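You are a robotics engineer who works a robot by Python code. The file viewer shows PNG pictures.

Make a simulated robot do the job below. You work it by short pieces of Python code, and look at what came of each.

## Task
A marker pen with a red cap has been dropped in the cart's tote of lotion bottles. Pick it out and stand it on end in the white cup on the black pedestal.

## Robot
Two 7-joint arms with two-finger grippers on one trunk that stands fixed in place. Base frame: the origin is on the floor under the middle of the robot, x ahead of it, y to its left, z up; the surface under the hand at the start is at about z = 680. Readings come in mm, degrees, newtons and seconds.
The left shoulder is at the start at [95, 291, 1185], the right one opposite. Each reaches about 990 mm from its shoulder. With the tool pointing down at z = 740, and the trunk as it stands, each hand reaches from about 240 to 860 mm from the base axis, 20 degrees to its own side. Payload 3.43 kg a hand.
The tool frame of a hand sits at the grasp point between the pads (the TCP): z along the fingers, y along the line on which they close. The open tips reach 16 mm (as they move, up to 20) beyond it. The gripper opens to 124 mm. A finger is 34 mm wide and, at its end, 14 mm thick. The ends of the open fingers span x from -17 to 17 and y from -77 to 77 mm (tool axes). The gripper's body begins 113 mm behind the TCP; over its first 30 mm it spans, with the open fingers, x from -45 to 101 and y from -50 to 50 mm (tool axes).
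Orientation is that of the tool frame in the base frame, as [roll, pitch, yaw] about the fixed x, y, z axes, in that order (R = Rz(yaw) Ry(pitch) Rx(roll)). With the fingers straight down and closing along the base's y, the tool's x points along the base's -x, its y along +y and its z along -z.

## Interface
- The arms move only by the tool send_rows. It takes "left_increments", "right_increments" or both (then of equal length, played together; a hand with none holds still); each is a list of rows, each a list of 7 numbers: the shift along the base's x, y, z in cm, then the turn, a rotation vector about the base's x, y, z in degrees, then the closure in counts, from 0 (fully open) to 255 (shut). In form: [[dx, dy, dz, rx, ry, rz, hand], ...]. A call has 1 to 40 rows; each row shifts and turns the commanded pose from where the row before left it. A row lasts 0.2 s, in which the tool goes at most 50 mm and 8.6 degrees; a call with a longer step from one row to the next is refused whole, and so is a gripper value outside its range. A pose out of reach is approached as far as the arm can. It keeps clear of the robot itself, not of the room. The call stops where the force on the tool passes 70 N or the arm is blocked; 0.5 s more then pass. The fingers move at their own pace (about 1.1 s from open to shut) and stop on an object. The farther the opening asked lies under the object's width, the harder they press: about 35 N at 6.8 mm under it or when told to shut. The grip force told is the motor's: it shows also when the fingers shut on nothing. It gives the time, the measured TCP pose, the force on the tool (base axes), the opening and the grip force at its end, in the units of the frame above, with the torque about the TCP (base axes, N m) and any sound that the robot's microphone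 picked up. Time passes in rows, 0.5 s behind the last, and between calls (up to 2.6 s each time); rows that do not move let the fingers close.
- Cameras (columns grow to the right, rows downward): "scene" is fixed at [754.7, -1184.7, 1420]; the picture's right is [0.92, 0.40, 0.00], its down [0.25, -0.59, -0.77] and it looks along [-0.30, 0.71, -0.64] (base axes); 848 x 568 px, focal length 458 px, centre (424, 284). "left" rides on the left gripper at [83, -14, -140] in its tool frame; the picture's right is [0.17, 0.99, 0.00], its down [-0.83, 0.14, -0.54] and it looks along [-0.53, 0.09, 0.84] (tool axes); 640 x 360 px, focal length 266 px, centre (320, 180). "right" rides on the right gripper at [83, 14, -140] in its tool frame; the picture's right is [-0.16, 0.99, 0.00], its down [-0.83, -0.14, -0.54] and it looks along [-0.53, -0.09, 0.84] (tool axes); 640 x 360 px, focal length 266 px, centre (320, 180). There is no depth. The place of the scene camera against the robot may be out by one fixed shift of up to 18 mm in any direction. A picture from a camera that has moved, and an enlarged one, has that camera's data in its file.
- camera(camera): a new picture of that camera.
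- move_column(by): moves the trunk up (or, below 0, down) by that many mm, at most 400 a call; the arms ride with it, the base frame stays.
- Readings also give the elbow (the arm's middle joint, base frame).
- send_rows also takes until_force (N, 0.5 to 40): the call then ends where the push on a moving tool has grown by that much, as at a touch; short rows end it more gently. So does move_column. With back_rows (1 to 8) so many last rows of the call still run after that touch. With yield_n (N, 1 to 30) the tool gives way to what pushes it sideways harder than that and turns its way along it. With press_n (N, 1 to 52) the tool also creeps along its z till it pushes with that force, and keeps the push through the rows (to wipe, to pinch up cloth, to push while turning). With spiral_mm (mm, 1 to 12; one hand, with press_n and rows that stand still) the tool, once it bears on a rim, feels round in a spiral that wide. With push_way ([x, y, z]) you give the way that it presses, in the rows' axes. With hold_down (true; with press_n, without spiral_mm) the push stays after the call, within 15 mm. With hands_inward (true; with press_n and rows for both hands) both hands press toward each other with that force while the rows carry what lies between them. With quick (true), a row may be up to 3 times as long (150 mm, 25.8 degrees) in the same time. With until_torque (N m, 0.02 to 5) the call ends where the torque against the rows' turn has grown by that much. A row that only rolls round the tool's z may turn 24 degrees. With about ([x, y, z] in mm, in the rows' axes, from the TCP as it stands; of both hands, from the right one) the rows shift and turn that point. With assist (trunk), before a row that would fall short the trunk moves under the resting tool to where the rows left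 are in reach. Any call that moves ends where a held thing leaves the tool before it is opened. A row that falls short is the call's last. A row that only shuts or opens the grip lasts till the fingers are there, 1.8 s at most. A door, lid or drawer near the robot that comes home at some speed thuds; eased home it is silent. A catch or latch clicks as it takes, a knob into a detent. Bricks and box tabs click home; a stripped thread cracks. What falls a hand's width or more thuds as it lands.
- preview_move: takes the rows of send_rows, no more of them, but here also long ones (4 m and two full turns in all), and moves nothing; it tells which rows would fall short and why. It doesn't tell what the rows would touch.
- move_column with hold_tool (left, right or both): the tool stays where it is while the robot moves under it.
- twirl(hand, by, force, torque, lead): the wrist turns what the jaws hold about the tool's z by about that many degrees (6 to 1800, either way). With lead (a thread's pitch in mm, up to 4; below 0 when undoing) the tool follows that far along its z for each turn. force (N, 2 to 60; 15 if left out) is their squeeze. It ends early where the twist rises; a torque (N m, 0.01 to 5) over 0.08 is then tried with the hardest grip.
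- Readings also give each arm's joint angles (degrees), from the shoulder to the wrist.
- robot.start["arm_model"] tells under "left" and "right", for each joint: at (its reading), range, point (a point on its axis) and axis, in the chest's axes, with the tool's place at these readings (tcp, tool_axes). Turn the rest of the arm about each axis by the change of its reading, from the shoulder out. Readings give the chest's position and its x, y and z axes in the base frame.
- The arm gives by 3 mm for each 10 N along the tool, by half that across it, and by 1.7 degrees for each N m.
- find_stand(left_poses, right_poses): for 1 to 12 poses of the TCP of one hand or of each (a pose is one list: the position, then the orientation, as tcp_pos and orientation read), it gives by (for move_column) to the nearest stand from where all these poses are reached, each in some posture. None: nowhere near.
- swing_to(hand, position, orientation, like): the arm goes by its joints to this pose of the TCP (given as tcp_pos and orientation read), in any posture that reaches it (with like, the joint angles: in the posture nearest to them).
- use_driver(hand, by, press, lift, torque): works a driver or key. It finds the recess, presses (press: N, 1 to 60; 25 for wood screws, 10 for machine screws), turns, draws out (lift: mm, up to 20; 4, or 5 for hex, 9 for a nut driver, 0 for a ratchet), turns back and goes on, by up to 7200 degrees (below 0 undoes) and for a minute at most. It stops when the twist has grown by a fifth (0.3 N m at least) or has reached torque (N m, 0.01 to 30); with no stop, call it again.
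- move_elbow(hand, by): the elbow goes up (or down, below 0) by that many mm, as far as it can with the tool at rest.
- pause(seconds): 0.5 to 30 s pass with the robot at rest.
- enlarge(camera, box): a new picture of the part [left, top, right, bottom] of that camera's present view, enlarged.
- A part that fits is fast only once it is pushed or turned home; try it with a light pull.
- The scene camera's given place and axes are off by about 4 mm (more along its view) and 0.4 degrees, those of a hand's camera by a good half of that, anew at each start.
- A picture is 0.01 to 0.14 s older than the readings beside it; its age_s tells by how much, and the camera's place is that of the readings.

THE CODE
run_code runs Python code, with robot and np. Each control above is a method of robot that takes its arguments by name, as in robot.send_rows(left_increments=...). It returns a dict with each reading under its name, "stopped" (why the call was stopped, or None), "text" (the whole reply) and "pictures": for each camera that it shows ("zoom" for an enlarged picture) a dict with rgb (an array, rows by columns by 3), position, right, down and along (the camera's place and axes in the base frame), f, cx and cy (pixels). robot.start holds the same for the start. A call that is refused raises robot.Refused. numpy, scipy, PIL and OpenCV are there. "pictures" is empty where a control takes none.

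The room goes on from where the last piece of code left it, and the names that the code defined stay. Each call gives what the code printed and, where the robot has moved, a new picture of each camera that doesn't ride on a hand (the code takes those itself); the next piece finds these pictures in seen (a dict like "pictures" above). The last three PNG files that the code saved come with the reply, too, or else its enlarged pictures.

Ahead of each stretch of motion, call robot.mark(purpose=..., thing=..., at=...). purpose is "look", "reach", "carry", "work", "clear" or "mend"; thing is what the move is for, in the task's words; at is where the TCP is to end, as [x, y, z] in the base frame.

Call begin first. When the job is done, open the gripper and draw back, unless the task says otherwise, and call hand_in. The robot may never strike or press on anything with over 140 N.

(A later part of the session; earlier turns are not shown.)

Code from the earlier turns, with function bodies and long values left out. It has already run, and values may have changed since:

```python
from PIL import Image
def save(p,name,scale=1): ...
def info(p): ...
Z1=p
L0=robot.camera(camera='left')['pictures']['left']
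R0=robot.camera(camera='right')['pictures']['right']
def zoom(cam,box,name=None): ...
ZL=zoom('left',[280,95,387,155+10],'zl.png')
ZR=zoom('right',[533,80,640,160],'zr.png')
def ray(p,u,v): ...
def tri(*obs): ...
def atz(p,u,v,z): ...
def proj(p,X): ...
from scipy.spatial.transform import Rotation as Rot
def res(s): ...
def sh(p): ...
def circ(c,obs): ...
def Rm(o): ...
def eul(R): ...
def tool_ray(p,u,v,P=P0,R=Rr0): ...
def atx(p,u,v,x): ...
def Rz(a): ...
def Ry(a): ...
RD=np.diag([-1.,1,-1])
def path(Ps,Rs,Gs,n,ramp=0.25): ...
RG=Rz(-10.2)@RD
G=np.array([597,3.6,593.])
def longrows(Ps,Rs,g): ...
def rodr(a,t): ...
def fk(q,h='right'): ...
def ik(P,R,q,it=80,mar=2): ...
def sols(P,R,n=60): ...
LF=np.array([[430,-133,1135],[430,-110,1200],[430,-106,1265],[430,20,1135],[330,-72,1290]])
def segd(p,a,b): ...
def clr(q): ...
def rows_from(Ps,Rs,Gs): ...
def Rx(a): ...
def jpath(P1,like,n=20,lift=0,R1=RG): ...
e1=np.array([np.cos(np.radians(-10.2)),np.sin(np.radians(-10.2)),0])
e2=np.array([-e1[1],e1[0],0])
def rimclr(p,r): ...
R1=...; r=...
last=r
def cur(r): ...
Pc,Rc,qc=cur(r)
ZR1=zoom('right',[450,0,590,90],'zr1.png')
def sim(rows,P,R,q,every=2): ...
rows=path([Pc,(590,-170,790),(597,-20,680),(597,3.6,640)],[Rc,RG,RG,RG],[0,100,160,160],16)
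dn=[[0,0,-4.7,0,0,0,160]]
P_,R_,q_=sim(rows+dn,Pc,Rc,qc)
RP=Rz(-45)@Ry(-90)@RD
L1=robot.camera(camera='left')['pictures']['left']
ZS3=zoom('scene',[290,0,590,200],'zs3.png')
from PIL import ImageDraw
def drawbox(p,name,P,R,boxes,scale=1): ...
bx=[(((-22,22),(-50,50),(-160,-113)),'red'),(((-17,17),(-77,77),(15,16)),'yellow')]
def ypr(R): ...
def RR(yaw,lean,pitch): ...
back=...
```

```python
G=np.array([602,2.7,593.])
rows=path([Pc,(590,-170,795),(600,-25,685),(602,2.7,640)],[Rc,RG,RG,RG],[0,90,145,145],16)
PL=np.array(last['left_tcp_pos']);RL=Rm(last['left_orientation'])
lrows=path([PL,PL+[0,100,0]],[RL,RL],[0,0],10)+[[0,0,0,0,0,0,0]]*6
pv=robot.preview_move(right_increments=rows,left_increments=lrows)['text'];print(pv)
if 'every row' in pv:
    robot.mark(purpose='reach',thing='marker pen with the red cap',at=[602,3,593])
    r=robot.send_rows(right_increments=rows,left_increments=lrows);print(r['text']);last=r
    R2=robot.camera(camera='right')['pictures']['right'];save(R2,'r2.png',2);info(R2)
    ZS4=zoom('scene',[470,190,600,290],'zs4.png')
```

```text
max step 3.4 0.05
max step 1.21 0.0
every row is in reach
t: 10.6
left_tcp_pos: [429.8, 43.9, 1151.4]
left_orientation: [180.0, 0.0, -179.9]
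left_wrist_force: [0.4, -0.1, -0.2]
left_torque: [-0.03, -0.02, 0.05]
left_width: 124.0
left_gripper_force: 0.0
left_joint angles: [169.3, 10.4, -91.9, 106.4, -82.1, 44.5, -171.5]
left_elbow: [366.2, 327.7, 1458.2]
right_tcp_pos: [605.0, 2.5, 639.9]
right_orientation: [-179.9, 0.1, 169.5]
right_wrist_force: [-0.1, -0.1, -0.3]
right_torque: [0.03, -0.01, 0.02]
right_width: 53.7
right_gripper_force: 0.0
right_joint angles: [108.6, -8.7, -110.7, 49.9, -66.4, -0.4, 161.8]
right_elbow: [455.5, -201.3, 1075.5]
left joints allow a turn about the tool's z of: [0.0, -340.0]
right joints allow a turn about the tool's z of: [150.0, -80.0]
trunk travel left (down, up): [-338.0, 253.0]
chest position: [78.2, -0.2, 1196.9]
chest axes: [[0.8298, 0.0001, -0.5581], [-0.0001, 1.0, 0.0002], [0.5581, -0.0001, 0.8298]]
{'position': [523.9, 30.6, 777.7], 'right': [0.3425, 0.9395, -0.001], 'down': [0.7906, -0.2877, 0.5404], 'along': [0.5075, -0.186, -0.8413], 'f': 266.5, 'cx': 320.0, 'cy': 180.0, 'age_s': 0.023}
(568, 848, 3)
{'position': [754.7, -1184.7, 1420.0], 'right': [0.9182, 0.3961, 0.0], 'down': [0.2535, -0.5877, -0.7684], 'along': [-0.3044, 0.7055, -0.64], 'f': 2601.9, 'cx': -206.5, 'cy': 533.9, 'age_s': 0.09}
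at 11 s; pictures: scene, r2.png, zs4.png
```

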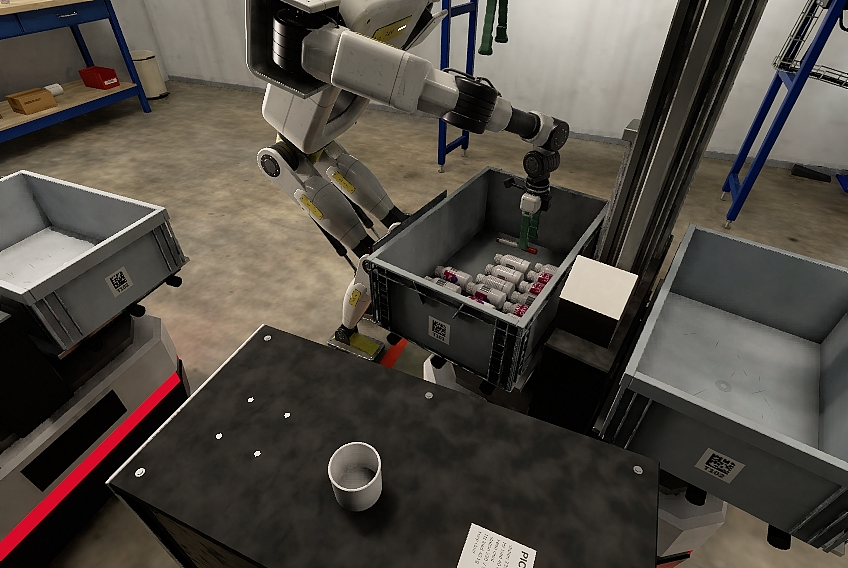

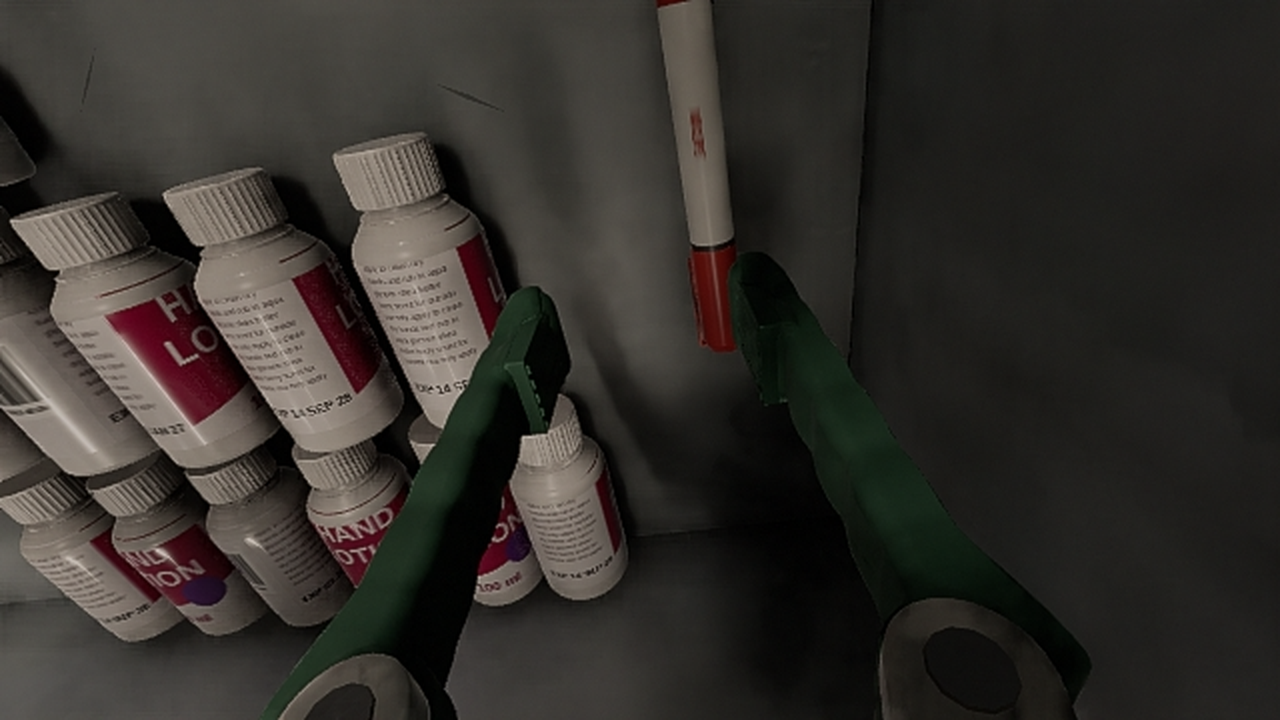

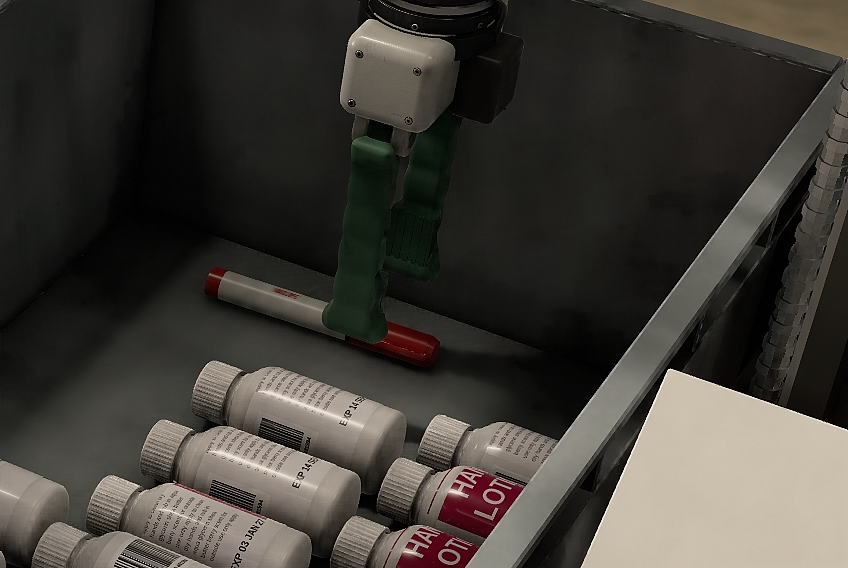

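```python
L2=robot.camera(camera='left')['pictures']['left'];save(L2,'l2.png',2);info(L2)
ZR2=zoom('right',[250,0,450,190],'zr2.png')
ZS5=zoom('scene',[485,225,550,268],'zs5.png')
print(atz(R2,342,1,581),atz(R2,356,124,581),atz(R2,361,173,581))
print(atz(sh(ZS4),210,282,581),atz(sh(ZS4),434,353,581))
```

```text
{'position': [348.5, 30.4, 1292.2], 'right': [-0.1651, 0.9862, -0.0015], 'down': [0.8301, 0.1398, 0.5399], 'along': [0.5326, 0.0879, -0.8417], 'f': 266.5, 'cx': 320.0, 'cy': 180.0, 'age_s': 0.025}
(360, 640, 3)
{'position': [523.9, 30.8, 778.0], 'right': [0.3428, 0.9394, -0.0007], 'down': [0.7902, -0.288, 0.5409], 'along': [0.508, -0.186, -0.841], 'f': 504.9, 'cx': 263.2, 'cy': 341.1, 'age_s': 0.023}
(568, 848, 3)
{'position': [754.7, -1184.7, 1420.0], 'right': [0.9182, 0.3961, 0.0], 'down': [0.2535, -0.5877, -0.7684], 'along': [-0.3044, 0.7055, -0.64], 'f': 5976.2, 'cx': -795.8, 'cy': 773.2, 'age_s': 0.09}
[524.7  44.4 581. ] [603.7  30.9 581. ] [647.9  22.8 581. ]
[496.3  46.9 581. ] [628.1  29.1 581. ]
at 11 s; pictures: l2.png, zr2.png, zs5.png
```

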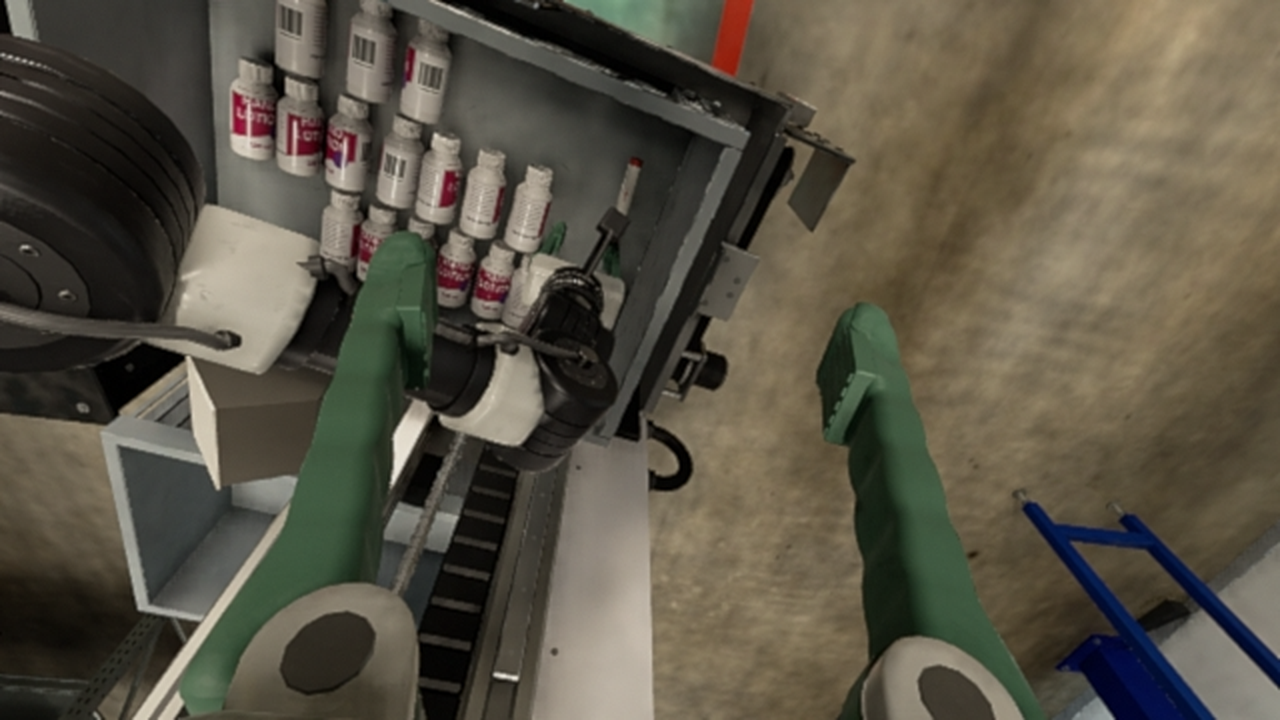

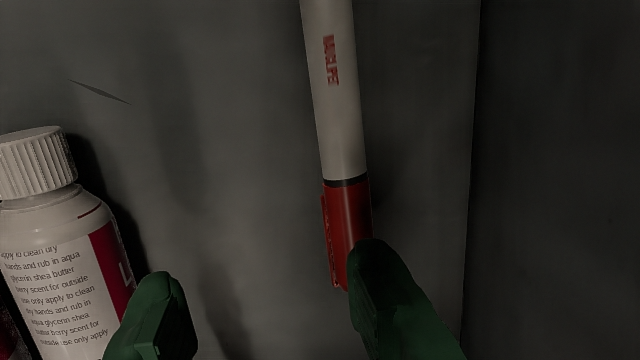

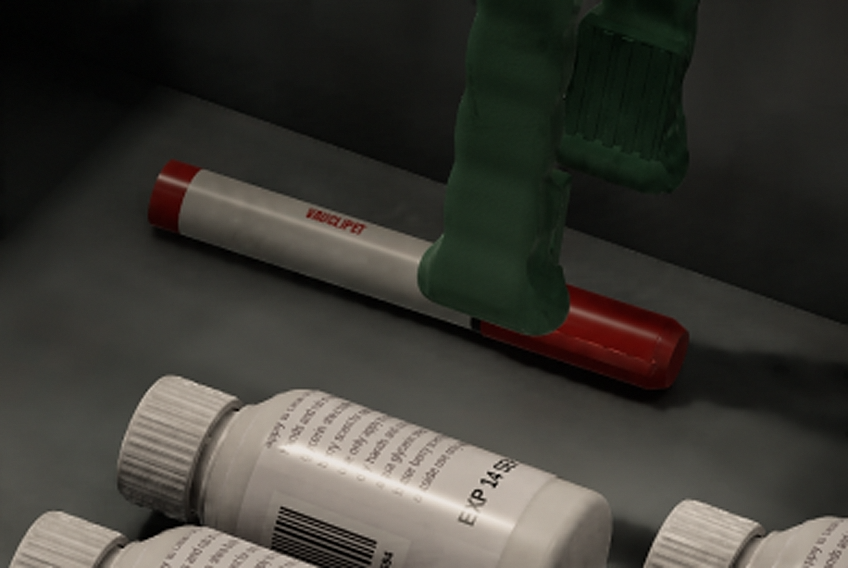

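```python
print('old scene',atz(sh(Z1),326,225,581),atz(sh(Z1),510,287,581))
print('new scene',atz(sh(ZS5),155,192,581),atz(sh(ZS5),680,358,581))
print('L2 tail',atz(L2,318,81,581))
ZL2=zoom('left',[245,65,365,135],'zl2.png')
R2b=robot.camera(camera='right')['pictures']['right'];save(R2b,'r2b.png',2)
ZR3=zoom('right',[300,0,400,56],'zr3.png')
print('bottle cap',tri((L0,618/2,185/2),(R0,1171/2,149/2)),tri((L2,539/2,172/2),(R2,381/2,143/2),(R0,1171/2,149/2)))
```

```text
old scene [568.7   6.3 581. ] [652.7  -6.9 581. ]
new scene [494.6  47.5 581. ] [629.2  29.4 581. ]
L2 tail [502.4  49.9 581. ]
(360, 640, 3)
{'position': [348.5, 30.4, 1292.2], 'right': [-0.1651, 0.9862, -0.0015], 'down': [0.8301, 0.1398, 0.5399], 'along': [0.5326, 0.0879, -0.8417], 'f': 1370.3, 'cx': 397.1, 'cy': 591.4, 'age_s': 0.025}
(360, 640, 3)
{'position': [523.9, 30.8, 778.0], 'right': [0.3428, 0.9394, -0.0007], 'down': [0.7902, -0.288, 0.5409], 'along': [0.508, -0.186, -0.841], 'f': 1705.3, 'cx': 128.0, 'cy': 1152.0, 'age_s': 0.023}
bottle cap (array([528.5, -69.3, 594.5]), [1.2, 1.2]) (array([529.5, -66.4, 590.1]), [5.2, 4.3, 1.1])
at 11 s; pictures: zl2.png, r2b.png, zr3.png
```

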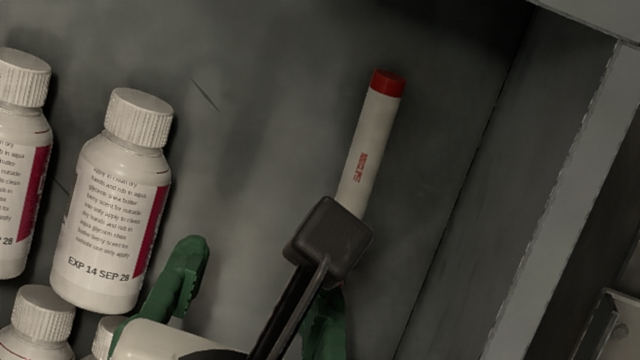

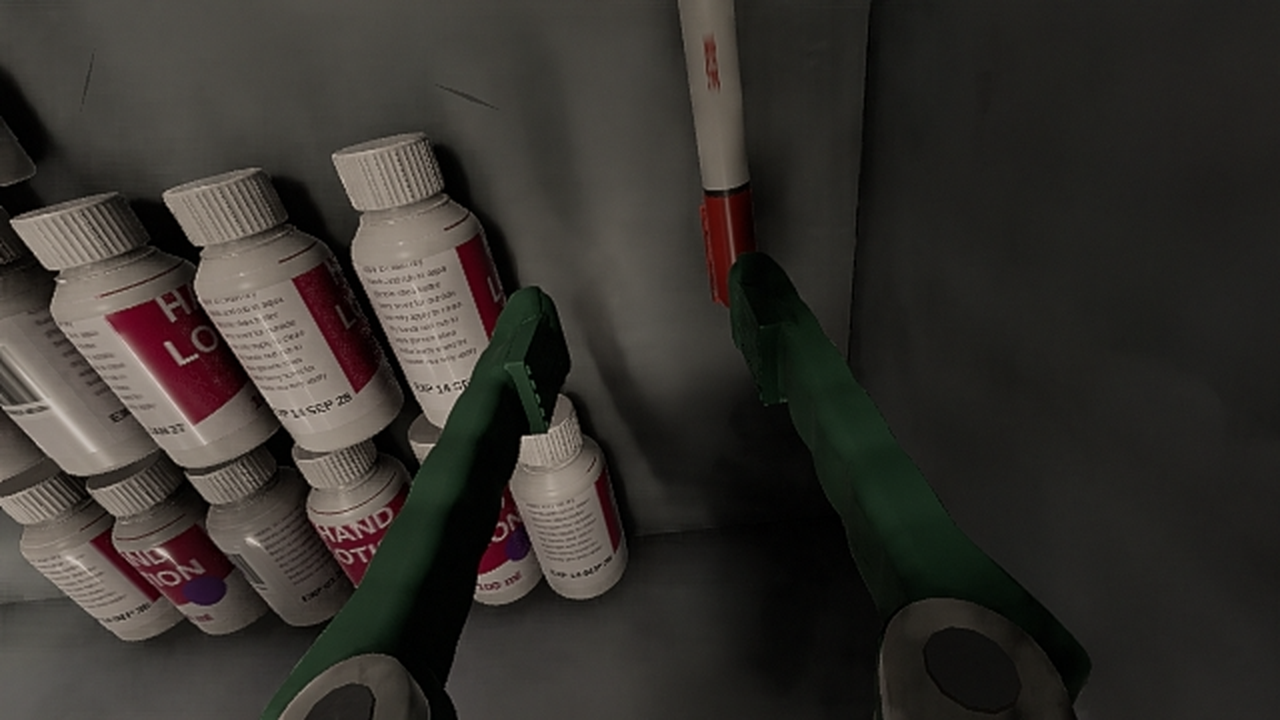

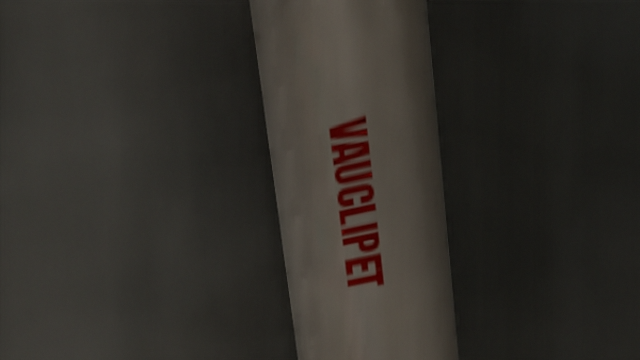

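```python
Pc,Rc,qc=cur(last)
for nm,p,uv in [('ring',ZR2,(346,181)),('ring b',R2b,(364,96)),('top',ZR3,(338,0)),('bot',ZR3,(378,359)),('l',ZR3,(249,0)),('r',ZR3,(427,0)),('l',ZR3,(298,359)),('r',ZR3,(458,359)),('tailL',ZL2,(390,77))]:
    X=atz(p,*uv,581);print(nm,X,round(X@e1,1),round(X@e2,1))
print('text',tri((ZR3,357,202),(ZL2,360,168)),tri((ZR3,357,202),(sh(ZS5),336,220)))
print('scratch',tri((ZR2,100,91),(ZL2,205,94)))
# floor height from wall foot line / corner
for z in (568,572,576):
    print(z,'wall foot R2',[round(atz(R2b,*uv,z)@e2,1) for uv in [(435,2),(424.5,178)]],'ZL',[round(atz(ZL,*uv,z)@e2,1) for uv in [(525,10),(365,355)]],'ZR',[round(atz(ZR,*uv,z)@e2,1) for uv in [(636,100),(463,355)]],'ZR1',[round(atz(ZR1,*uv,z)@e2,1) for uv in [(513,3),(415,355)]])
for uv in [(744,150),(590,435),(400,10),(748,132)]:
    X=atz(L2,uv[0]/2,uv[1]/2,783);print('rim',X,round(X@e1,1),round(X@e2,1))
for uv in [(617,41),(479,358),(535,0)]:
    X=atz(ZL2,*uv,783);print('rim z',X,round(X@e1,1),round(X@e2,1))
ZL3=zoom('left',[230,90,390,245],'zl3.png');save(ZL3,'zl3.png',2)
ZS6=zoom('scene',[470,100,610,260],'zs6.png')
```

```text
ring [584.9  42.4 581. ] 568.1 145.3
ring b [585.3  42.5 581. ] 568.5 145.5
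top [526.6  51.1 581. ] 509.2 143.5
bot [558.3  46.2 581. ] 541.3 144.3
l [523.7  43.1 581. ] 507.8 135.2
r [529.5  59.1 581. ] 510.7 151.9
l [555.4  38.3 581. ] 539.8 136.0
r [561.2  54.2 581. ] 542.7 152.7
tailL [499.6  51.  581. ] 482.7 138.7
text (array([540.5,  44.4, 604.8]), [1.8, 1.8]) (array([541.5,  47.3, 585.5]), [1.6, 1.6])
scratch (array([526.5, -39.3, 559.8]), [2.3, 2.3])
568 wall foot R2 [np.float64(197.8), np.float64(196.2)] ZL [np.float64(193.1), np.float64(192.8)] ZR [np.float64(197.5), np.float64(194.2)] ZR1 [np.float64(195.2), np.float64(195.3)]
572 wall foot R2 [np.float64(196.4), np.float64(194.8)] ZL [np.float64(191.9), np.float64(191.6)] ZR [np.float64(192.7), np.float64(189.5)] ZR1 [np.float64(192.1), np.float64(192.2)]
576 wall foot R2 [np.float64(195.0), np.float64(193.4)] ZL [np.float64(190.9), np.float64(190.5)] ZR [np.float64(187.9), np.float64(184.6)] ZR1 [np.float64(189.0), np.float64(189.1)]
rim [432.2 139.1 783. ] 400.7 213.4
rim [790.7  40.4 783. ] 771.0 179.8
rim [ 374.8 -160.4  783. ] 397.3 -91.5
rim [416.9 138.6 783. ] 385.8 210.2
rim z [431.5 121.8 783. ] 403.1 196.3
rim z [556.5  97.5 783. ] 530.4 194.5
rim z [423.2  90.5 783. ] 400.5 164.0
(360, 640, 3)
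{'position': [348.5, 30.4, 1292.2], 'right': [-0.1651, 0.9862, -0.0015], 'down': [0.8301, 0.1398, 0.5399], 'along': [0.5326, 0.0879, -0.8417], 'f': 618.9, 'cx': 343.2, 'cy': 209.0, 'age_s': 0.025}
(568, 848, 3)
{'position': [754.7, -1184.7, 1420.0], 'right': [0.9182, 0.3961, 0.0], 'down': [0.2535, -0.5877, -0.7684], 'along': [-0.3044, 0.7055, -0.64], 'f': 1626.2, 'cx': 12.2, 'cy': 653.2, 'age_s': 0.09}
at 11 s; pictures: zl3.png, zs6.png
```

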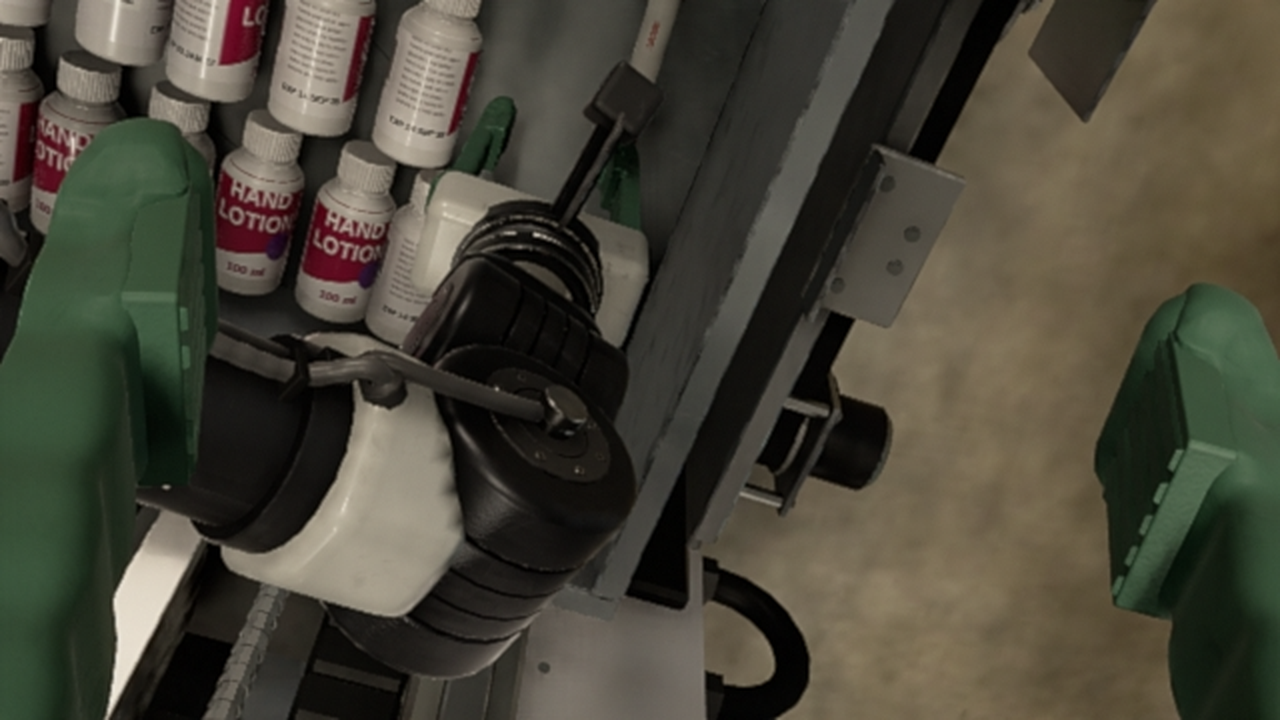

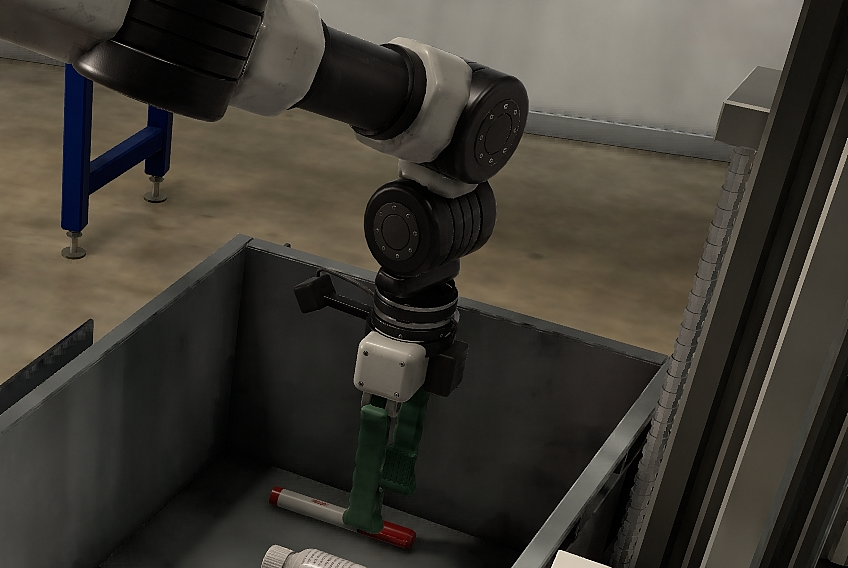

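```python
MY=-8.5;m=Rz(MY)[:,0];RING=np.array([583.5,42.5,581.])
def grasp(b,lean,along=20,floor=571.5):
    R=RR(MY,lean,-b)
    up=Rz(MY)@Rx(lean)@np.array([0,0,1.])
    P=RING+m*along-20*R[:,2]
    low=min((R@np.array([x,y,15.]))[2]-4.7 for x in(-12,12) for y in(-26,26))
    P=P+up*((floor-low-P[2])/up[2])
    return P,R
for b,lean in [(10,5),(12,5),(15,5),(15,7),(20,5)]:
    Pg,Rg=grasp(b,lean);q,e=ik(Pg,Rg,qc)
    body=max((Pg+Rg@np.array([x,50,z]))@e2 for x in(-22,22) for z in (-110,-160))
    print(b,lean,Pg.round(1),q.round(0),round(e,4),fk(q)[2][3].round(0),'body t',round(body,1))
    rws=path([Pc,Pg-Rg[:,2]*30,Pg],[Rc,Rg,Rg],[145,170,177],8)
    back=path([Pg,Pg+[-3,-15,90],(600,-190,810),(590,-470,930),(550,-720,935),(514,-878,900)],[Rg,Rg,RR(-5,10,0),RR(-8,12,28),RR(-22,5,56),RR(-35,0,90-b)],[255]*6,24)+[[0,0,-10,0,0,0,255]]
    print(robot.preview_move(right_increments=rws+back)['text'])
drawbox(sh(ZS6),'a.png',Pc,Rc,[(((70,105),(0,30),(-165,-128)),'red')],2)
```

```text
10 5 [606.5  37.8 595.3] [ 106.  -21. -144.   29.  -43.   39.  170.] 0.0161 [ 423. -135. 1054.] body t 186.5
max step 1.41 2.66
max step 6.14 8.48
right hand would fall short: row 12, 13, 14, 15, 16, 17, 18, 19, 20, 21, 22, 23, 24, 25, 26, 27, 28, 29, 30, 31, 32, 33 (row 12: the arm would meet the robot's body; short by 7.0 mm and 0.0 degrees; another posture of the arm reaches the last pose; with assist the robot looks for a place from which the rows are in reach)
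12 5 [607.2  37.7 595.6] [ 106.  -21. -145.   28.  -43.   42.  170.] 0.0305 [ 422. -136. 1052.] body t 186.7
max step 1.54 2.93
max step 6.14 7.96
right hand would fall short: row 13, 14, 15, 16, 17, 18, 19, 20, 21, 22, 23, 24, 25, 26, 27, 28, 29, 30, 31, 32, 33 (row 13: the arm would meet the robot's body; short by 40.0 mm and 3.0 degrees; another posture of the arm reaches the last pose; with assist the robot looks for a place from which the rows are in reach)
15 5 [608.2  37.5 596. ] [ 105.  -21. -145.   26.  -44.   45.  168.] 0.0556 [ 420. -136. 1048.] body t 187.1
max step 1.7 3.35
max step 6.14 7.24
right hand would fall short: row 12, 13, 14, 15, 16, 17, 18, 19, 20, 21, 22, 23, 24, 25, 26, 27, 28, 29, 30, 31, 32, 33 (row 12: the arm would meet the robot's body; short by 35.0 mm and 1.0 degrees; another posture of the arm reaches the last pose; with assist the robot looks for a place from which the rows are in reach)
15 7 [608.1  36.9 596.8] [ 104.  -21. -145.   23.  -43.   47.  167.] 0.0371 [ 418. -136. 1043.] body t 182.8
max step 1.74 3.46
max step 6.14 7.24
right hand would fall short: row 13, 14, 15, 16, 17, 18, 19, 20, 21, 22, 23, 24, 25, 26, 27, 28, 29, 30, 31, 32, 33 (row 13: the arm would meet the robot's body; short by 35.0 mm and 3.0 degrees; another posture of the arm reaches the last pose; with assist the robot looks for a place from which the rows are in reach)
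20 5 [609.8  37.2 596.6] [ 104.  -21. -145.   22.  -45.   50.  166.] 0.102 [ 418. -136. 1042.] body t 187.8
max step 1.89 4.07
max step 6.14 7.19
right hand would fall short: row 6, 7, 8, 9, 13, 14, 15, 16, 17, 18, 19, 20, 21, 22, 23, 24, 25, 26, 27, 28, 29, 30, 31, 32, 33 (row 6: joint 2 at its end (1 is at the shoulder); short by 4.0 mm and 2.0 degrees; another posture of the arm reaches the last pose; with assist the robot looks for a place from which the rows are in reach)
at 11 s; pictures: scene, a.png
```

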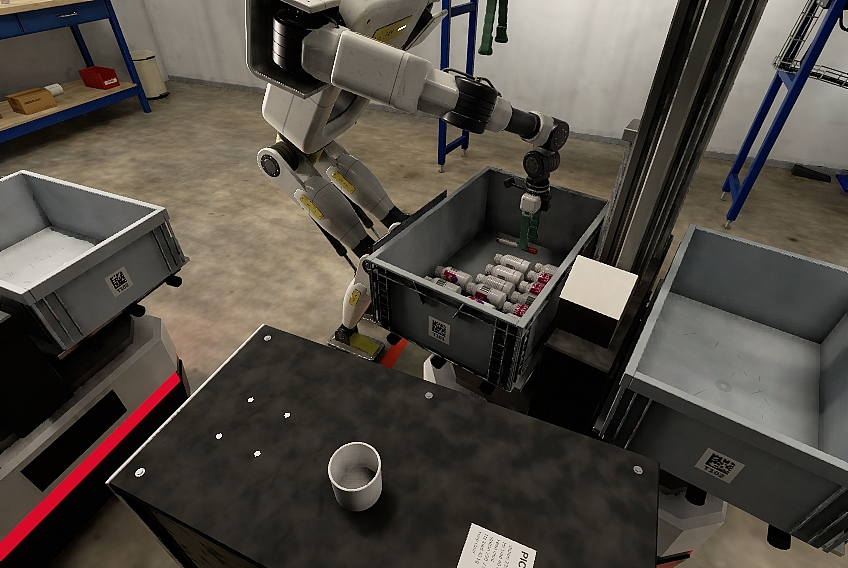

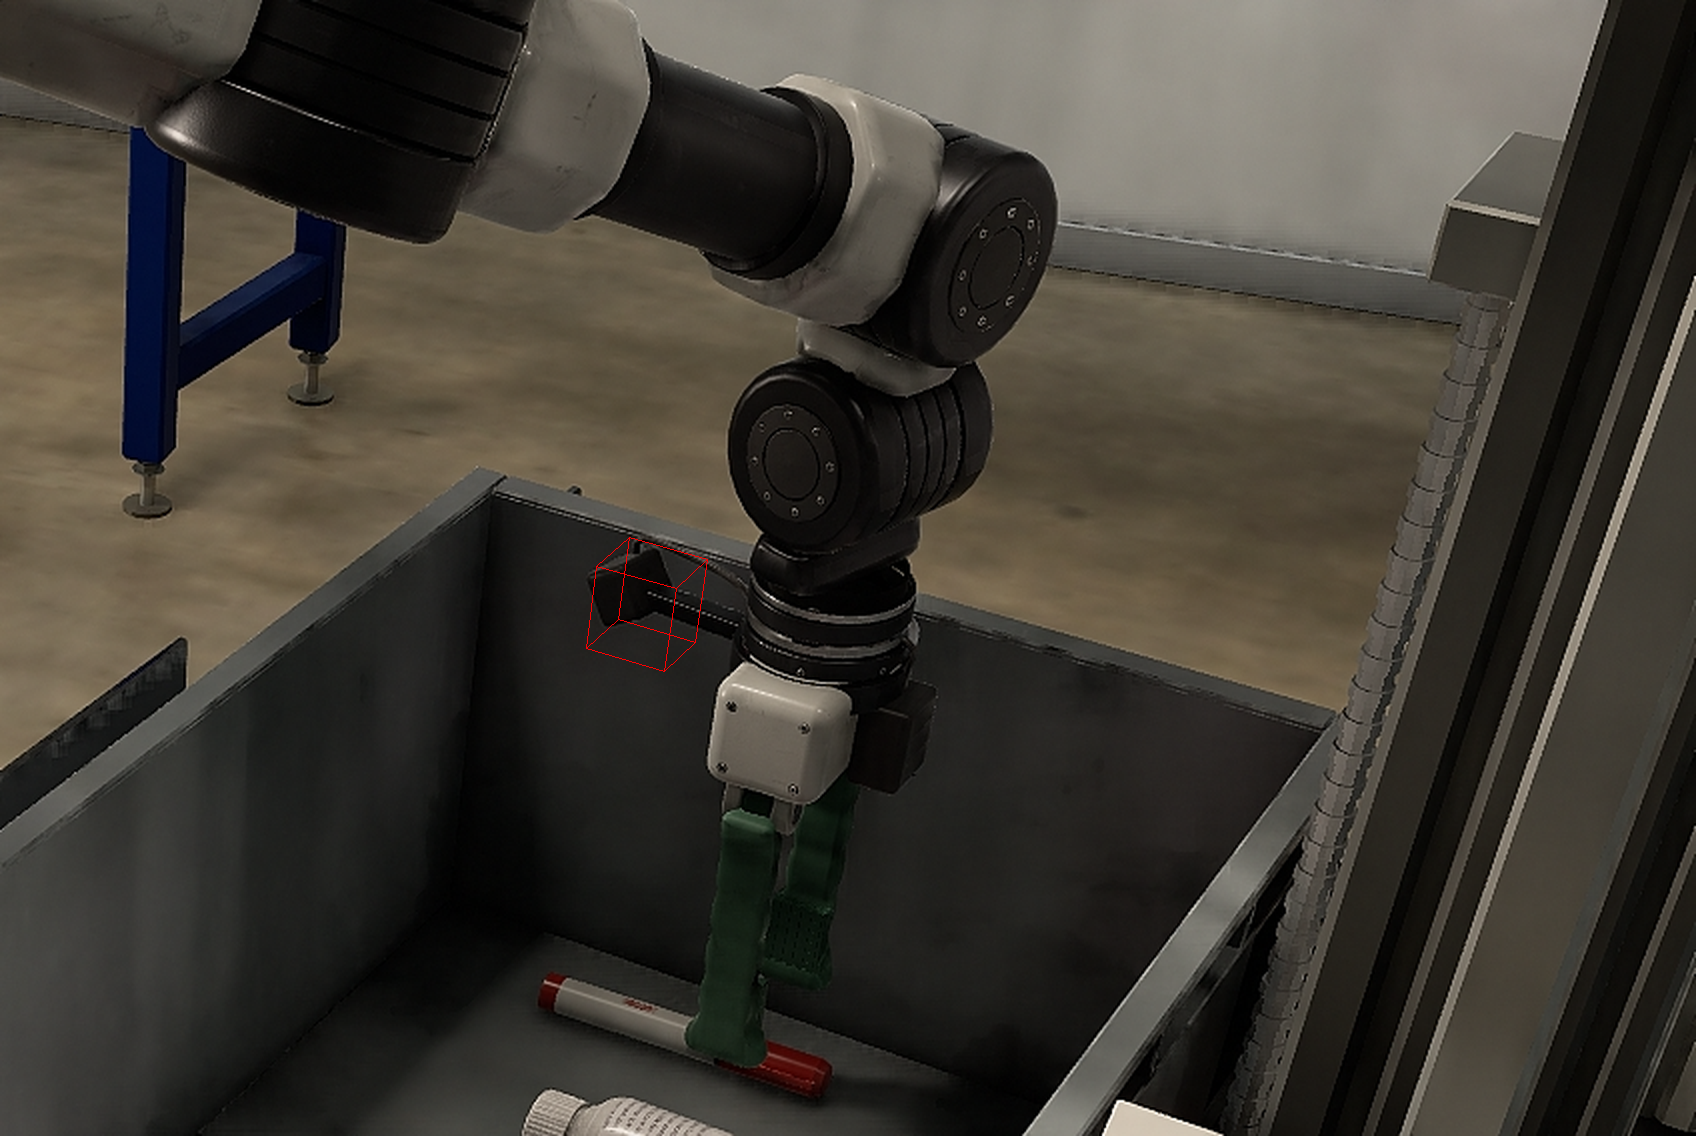

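```python
LF=LF+[0,100,0] if LF[0,1]<-100 else LF
for b,lean in [(6,7),(8,7),(8,9),(10,8)]:
    Pg,Rg=grasp(b,lean,22);q,e=ik(Pg,Rg,qc)
    body=max((Pg+Rg@np.array([x,50,z]))@e2 for x in(-22,22) for z in (-110,-160))
    print(b,lean,Pg.round(1),q.round(0),round(e,4),fk(q)[2][3].round(0),'body t',round(body,1),'left',round(clr(q)))
    rws=path([Pc,Pg-Rg[:,2]*30,Pg],[Rc,Rg,Rg],[145,170,177],8)
    back=path([Pg,Pg+[-12,-25,80],(565,-180,810),(555,-470,930),(535,-720,935),(514,-878,900)],[Rg,RR(-6,11,0),RR(0,13,6),RR(-5,12,30),RR(-20,5,58),RR(-35,0,90-b)],[255]*6,24)+[[0,0,-10,0,0,0,255]]
    print(robot.preview_move(right_increments=rws+back)['text'])
    if (b,lean)==(8,7): sim(rws+back,Pc,Rc,qc)
```

```text
6 7 [607.1  37.2 595.4] [ 102.  -18. -117.   24.  -60.   17.  148.] 0.001 [ 419. -143. 1037.] body t 181.7 left 148
max step 1.26 2.37
max step 5.77 9.34
every row is in reach
8 7 [607.7  37.  595.8] [ 102.  -21. -129.   21.  -55.   30.  154.] 0.0006 [ 413. -130. 1038.] body t 181.9 left 139
max step 1.37 2.58
max step 5.77 8.83
every row is in reach
1 [606.   6. 640.] [ 108.  -10. -111.   47.  -66.    1.  160.] [ 453. -197. 1075.] 167 0.0
3 [610.  23. 635.] [ 107.  -13. -112.   39.  -65.    9.  154.] [ 445. -178. 1068.] 157 0.0
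5 [611.  33. 625.] [ 105.  -17. -115.   27.  -63.   19.  148.] [ 431. -153. 1056.] 143 0.0
7 [609.  37. 602.] [ 102.  -22. -126.   17.  -59.   28.  149.] [ 410. -124. 1037.] 136 0.001
9 [607.  36. 603.] [ 102.  -19. -118.   22.  -61.   20.  147.] [ 420. -141. 1041.] 144 0.001
11 [599.  21. 655.] [106.  -1. -99.  57. -65.  -5. 153.] [ 458. -253. 1060.] 207 0.0
13 [586. -28. 721.] [110.  12. -94.  81. -69. -11. 161.] [ 465. -342. 1089.] 214 0.0
15 [ 571. -122.  780.] [114.  29. -91. 100. -72. -10. 161.] [ 442. -447. 1123.] 219 0.0
17 [ 563. -218.  831.] [118.  44. -89. 113. -73.  -9. 158.] [ 391. -537. 1153.] 264 0.0
19 [ 560. -315.  884.] [121.  60. -86. 122. -73. -11. 154.] [ 312. -610. 1178.] 333 0.0
21 [ 557. -415.  922.] [123.  77. -84. 124. -70. -10. 143.] [ 215. -658. 1187.] 410 0.0
23 [ 552. -518.  932.] [120.  91. -85. 123. -58. -14. 129.] [ 119. -676. 1187.] 410 0.0
25 [ 544. -626.  934.] [117. 103. -91. 120. -37. -20. 115.] [  42. -673. 1192.] 410 0.0
27 [ 534. -731.  935.] [ 115.  108. -102.  113.  -11.  -22.  102.] [   4. -666. 1193.] 410 0.0
29 [ 523. -820.  918.] [ 114.  104. -118.  103.   21.  -25.   93.] [  25. -671. 1182.] 410 0.0
31 [ 515. -871.  902.] [ 112.   97. -130.   91.   41.  -28.   95.] [  69. -676. 1170.] 410 0.0
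33 [ 514. -878.  800.] [ 100.   77. -146.   72.   58.  -39.  113.] [ 177. -662. 1120.] 410 0.0
8 9 [607.6  36.4 596.6] [ 101.  -18. -118.   21.  -59.   21.  146.] 0.0007 [ 418. -143. 1035.] body t 177.3 left 149
max step 1.47 2.79
max step 5.77 8.82
every row is in reach
10 8 [608.4  36.6 596.5] [ 103.  -21. -136.   22.  -50.   37.  159.] 0.0008 [ 415. -132. 1039.] body t 179.9 left 139
max step 1.53 2.9
max step 5.77 8.32
every row is in reach
at 11 s; pictures: scene
```

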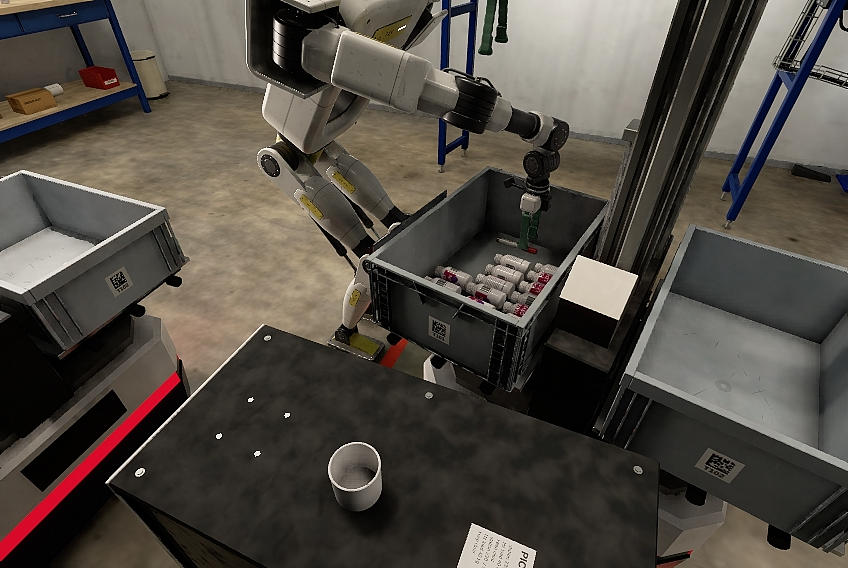

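```python
Pg,Rg=grasp(7,7,22);print(Pg)
rws=path([Pc,Pg-Rg[:,2]*32,Pg-Rg[:,2]*10],[Rc,Rg,Rg],[145,170,172],7)
robot.mark(purpose='reach',thing='marker pen with the red cap',at=[float(x) for x in Pg.round()])
r=robot.send_rows(right_increments=rws);print(r['text']);last=r
R3=robot.camera(camera='right')['pictures']['right'];save(R3,'r3.png',2);info(R3)
ZS7=zoom('scene',[485,225,550,268],'zs7.png')
ZL4=zoom('left',[245,65,395,200],'zl4.png');save(ZL4,'zl4.png',2)
print(Pg-Rg[:,2]*10,eul(Rg))
```

```text
[607.40404011  37.11528194 595.59735225]
max step 1.28 2.53
t: 15.2
left_tcp_pos: [429.9, 44.0, 1151.3]
left_orientation: [180.0, 0.0, -179.9]
left_wrist_force: [0.0, -0.4, 0.0]
left_torque: [-0.02, 0.0, -0.02]
left_width: 124.0
left_gripper_force: 0.0
left_joint angles: [169.3, 10.3, -91.9, 106.4, -82.1, 44.5, -171.5]
left_elbow: [366.2, 327.7, 1458.2]
right_tcp_pos: [606.6, 36.8, 604.3]
right_orientation: [173.0, -6.9, 172.3]
right_wrist_force: [0.4, 0.1, 0.5]
right_torque: [0.01, -0.03, 0.02]
right_width: 40.4
right_gripper_force: 0.0
right_joint angles: [85.8, -14.5, -32.9, 22.8, -62.9, -59.3, 98.7]
right_elbow: [405.0, -179.2, 980.6]
right joints allow a turn about the tool's z of: [120.0, -280.0]
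trunk travel left (down, up): [-338.0, 253.0]
chest position: [78.2, 0.0, 1196.9]
chest axes: [[0.8298, 0.0, -0.5581], [0.0, 1.0, 0.0], [0.5581, 0.0, 0.8298]]
{'position': [541.3, 41.4, 754.1], 'right': [0.3073, 0.9464, 0.0998], 'down': [0.8512, -0.3202, 0.416], 'along': [0.4255, -0.0429, -0.904], 'f': 266.5, 'cx': 320.0, 'cy': 180.0, 'age_s': 0.051}
(568, 848, 3)
{'position': [754.7, -1184.7, 1420.0], 'right': [0.9182, 0.3961, 0.0], 'down': [0.2535, -0.5877, -0.7684], 'along': [-0.3044, 0.7055, -0.64], 'f': 5976.2, 'cx': -795.8, 'cy': 773.2, 'age_s': 0.118}
(360, 640, 3)
{'position': [348.5, 30.2, 1292.2], 'right': [-0.1651, 0.9862, -0.0012], 'down': [0.8301, 0.1397, 0.54], 'along': [0.5326, 0.0881, -0.8417], 'f': 710.5, 'cx': 320.0, 'cy': 306.7, 'age_s': 0.02}
[608.43055558  35.73882462 605.44883088] [172.94795858  -6.94756484 172.35729137]
at 15 s; pictures: scene, r3.png, zs7.png, zl4.png
```

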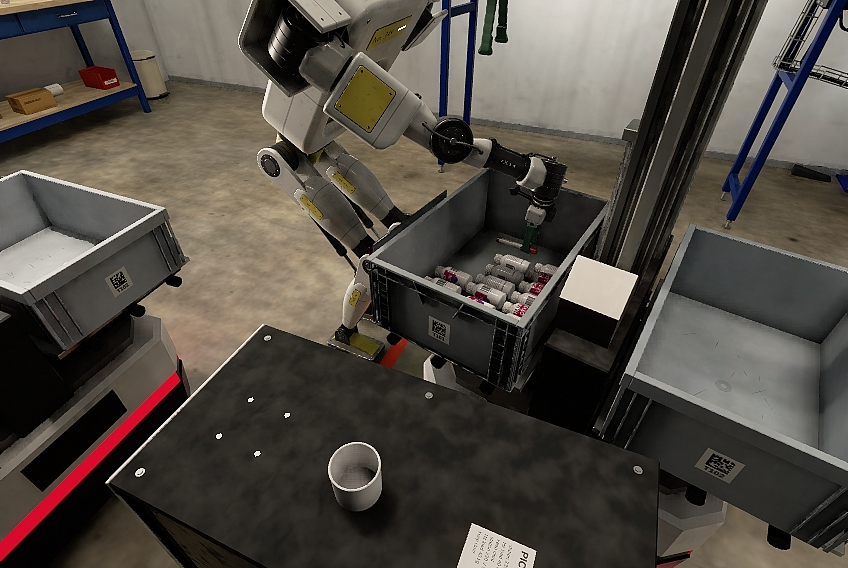

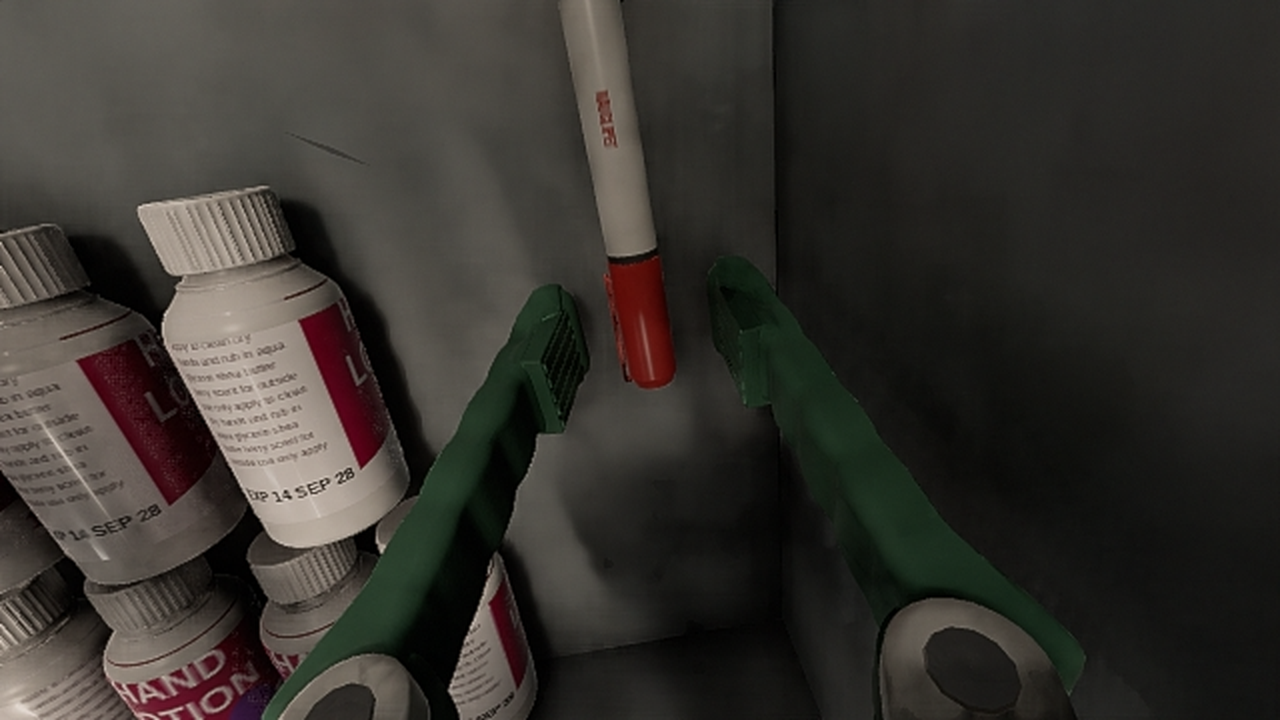

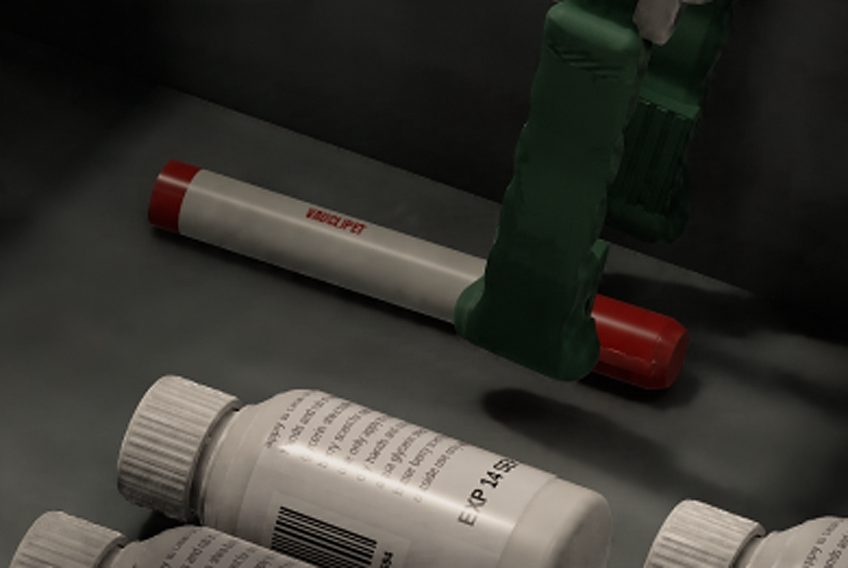

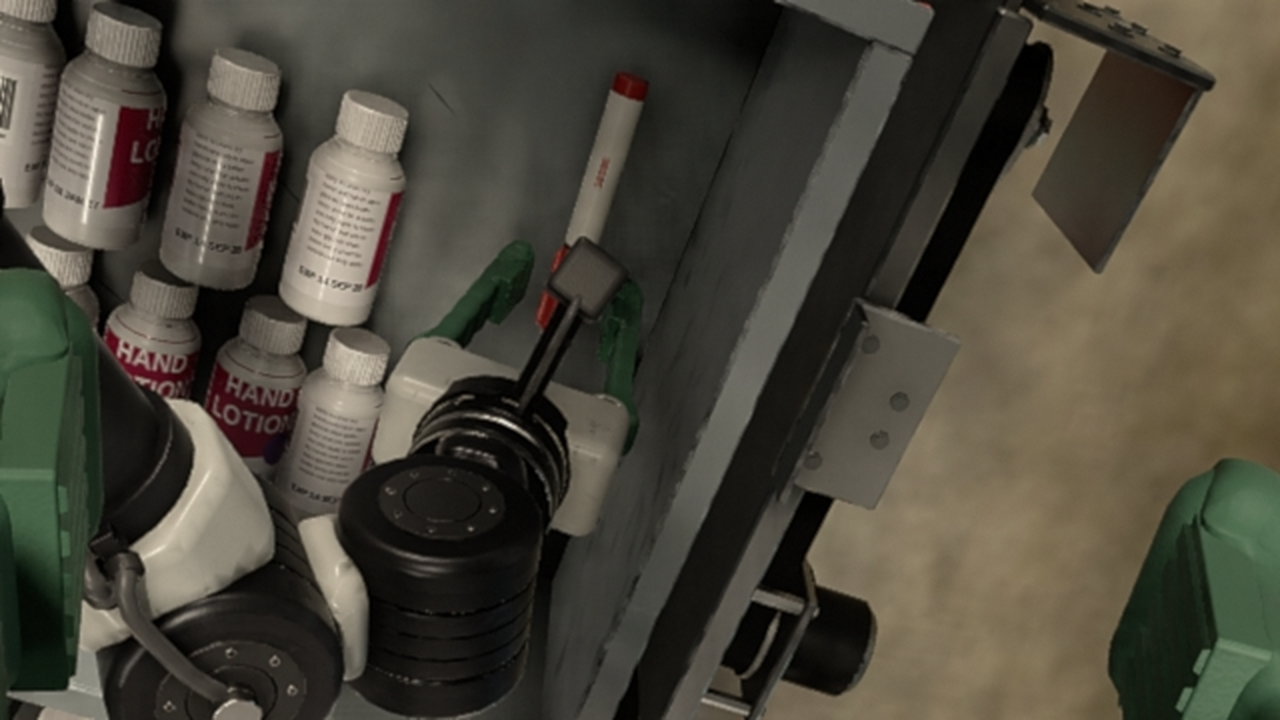

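```python
Pc,Rc,qc=cur(last)
d=Rc[:,2]*0.1+np.array([0.01,0,0])
rws=[[*map(float,d*k),0,0,0,172] for k in [2.5,2.5,1.5]+[1]*8]
r=robot.send_rows(right_increments=rws,until_force=2.5);print(r['text']);last=r
R4=robot.camera(camera='right')['pictures']['right'];save(R4,'r4.png',2)
ZS8=zoom('scene',[485,225,550,268],'zs8.png')
```

```text
t: 17.6
left_tcp_pos: [429.8, 44.0, 1151.3]
left_orientation: [180.0, 0.0, -179.9]
left_wrist_force: [0.5, -0.5, 0.2]
left_torque: [0.03, 0.0, -0.01]
left_width: 124.0
left_gripper_force: 0.1
left_joint angles: [169.3, 10.4, -91.9, 106.4, -82.1, 44.5, -171.5]
left_elbow: [366.2, 327.7, 1458.2]
right_tcp_pos: [605.4, 38.5, 591.5]
right_orientation: [173.0, -6.9, 172.3]
right_wrist_force: [-0.5, 0.2, -0.4]
right_torque: [0.03, 0.01, 0.01]
right_width: 40.4
right_gripper_force: 0.1
right_joint angles: [85.7, -15.3, -33.4, 19.7, -58.3, -57.8, 94.3]
right_elbow: [399.2, -172.2, 980.8]
right joints allow a turn about the tool's z of: [130.0, -270.0]
trunk travel left (down, up): [-338.0, 253.0]
chest position: [78.2, 0.0, 1196.9]
chest axes: [[0.8298, 0.0, -0.558], [0.0, 1.0, 0.0], [0.558, 0.0, 0.8298]]
(568, 848, 3)
{'position': [754.7, -1184.7, 1420.0], 'right': [0.9182, 0.3961, 0.0], 'down': [0.2535, -0.5877, -0.7684], 'along': [-0.3044, 0.7055, -0.64], 'f': 5976.2, 'cx': -795.8, 'cy': 773.2, 'age_s': 0.102}
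at 18 s; pictures: scene, r4.png, zs8.png
```

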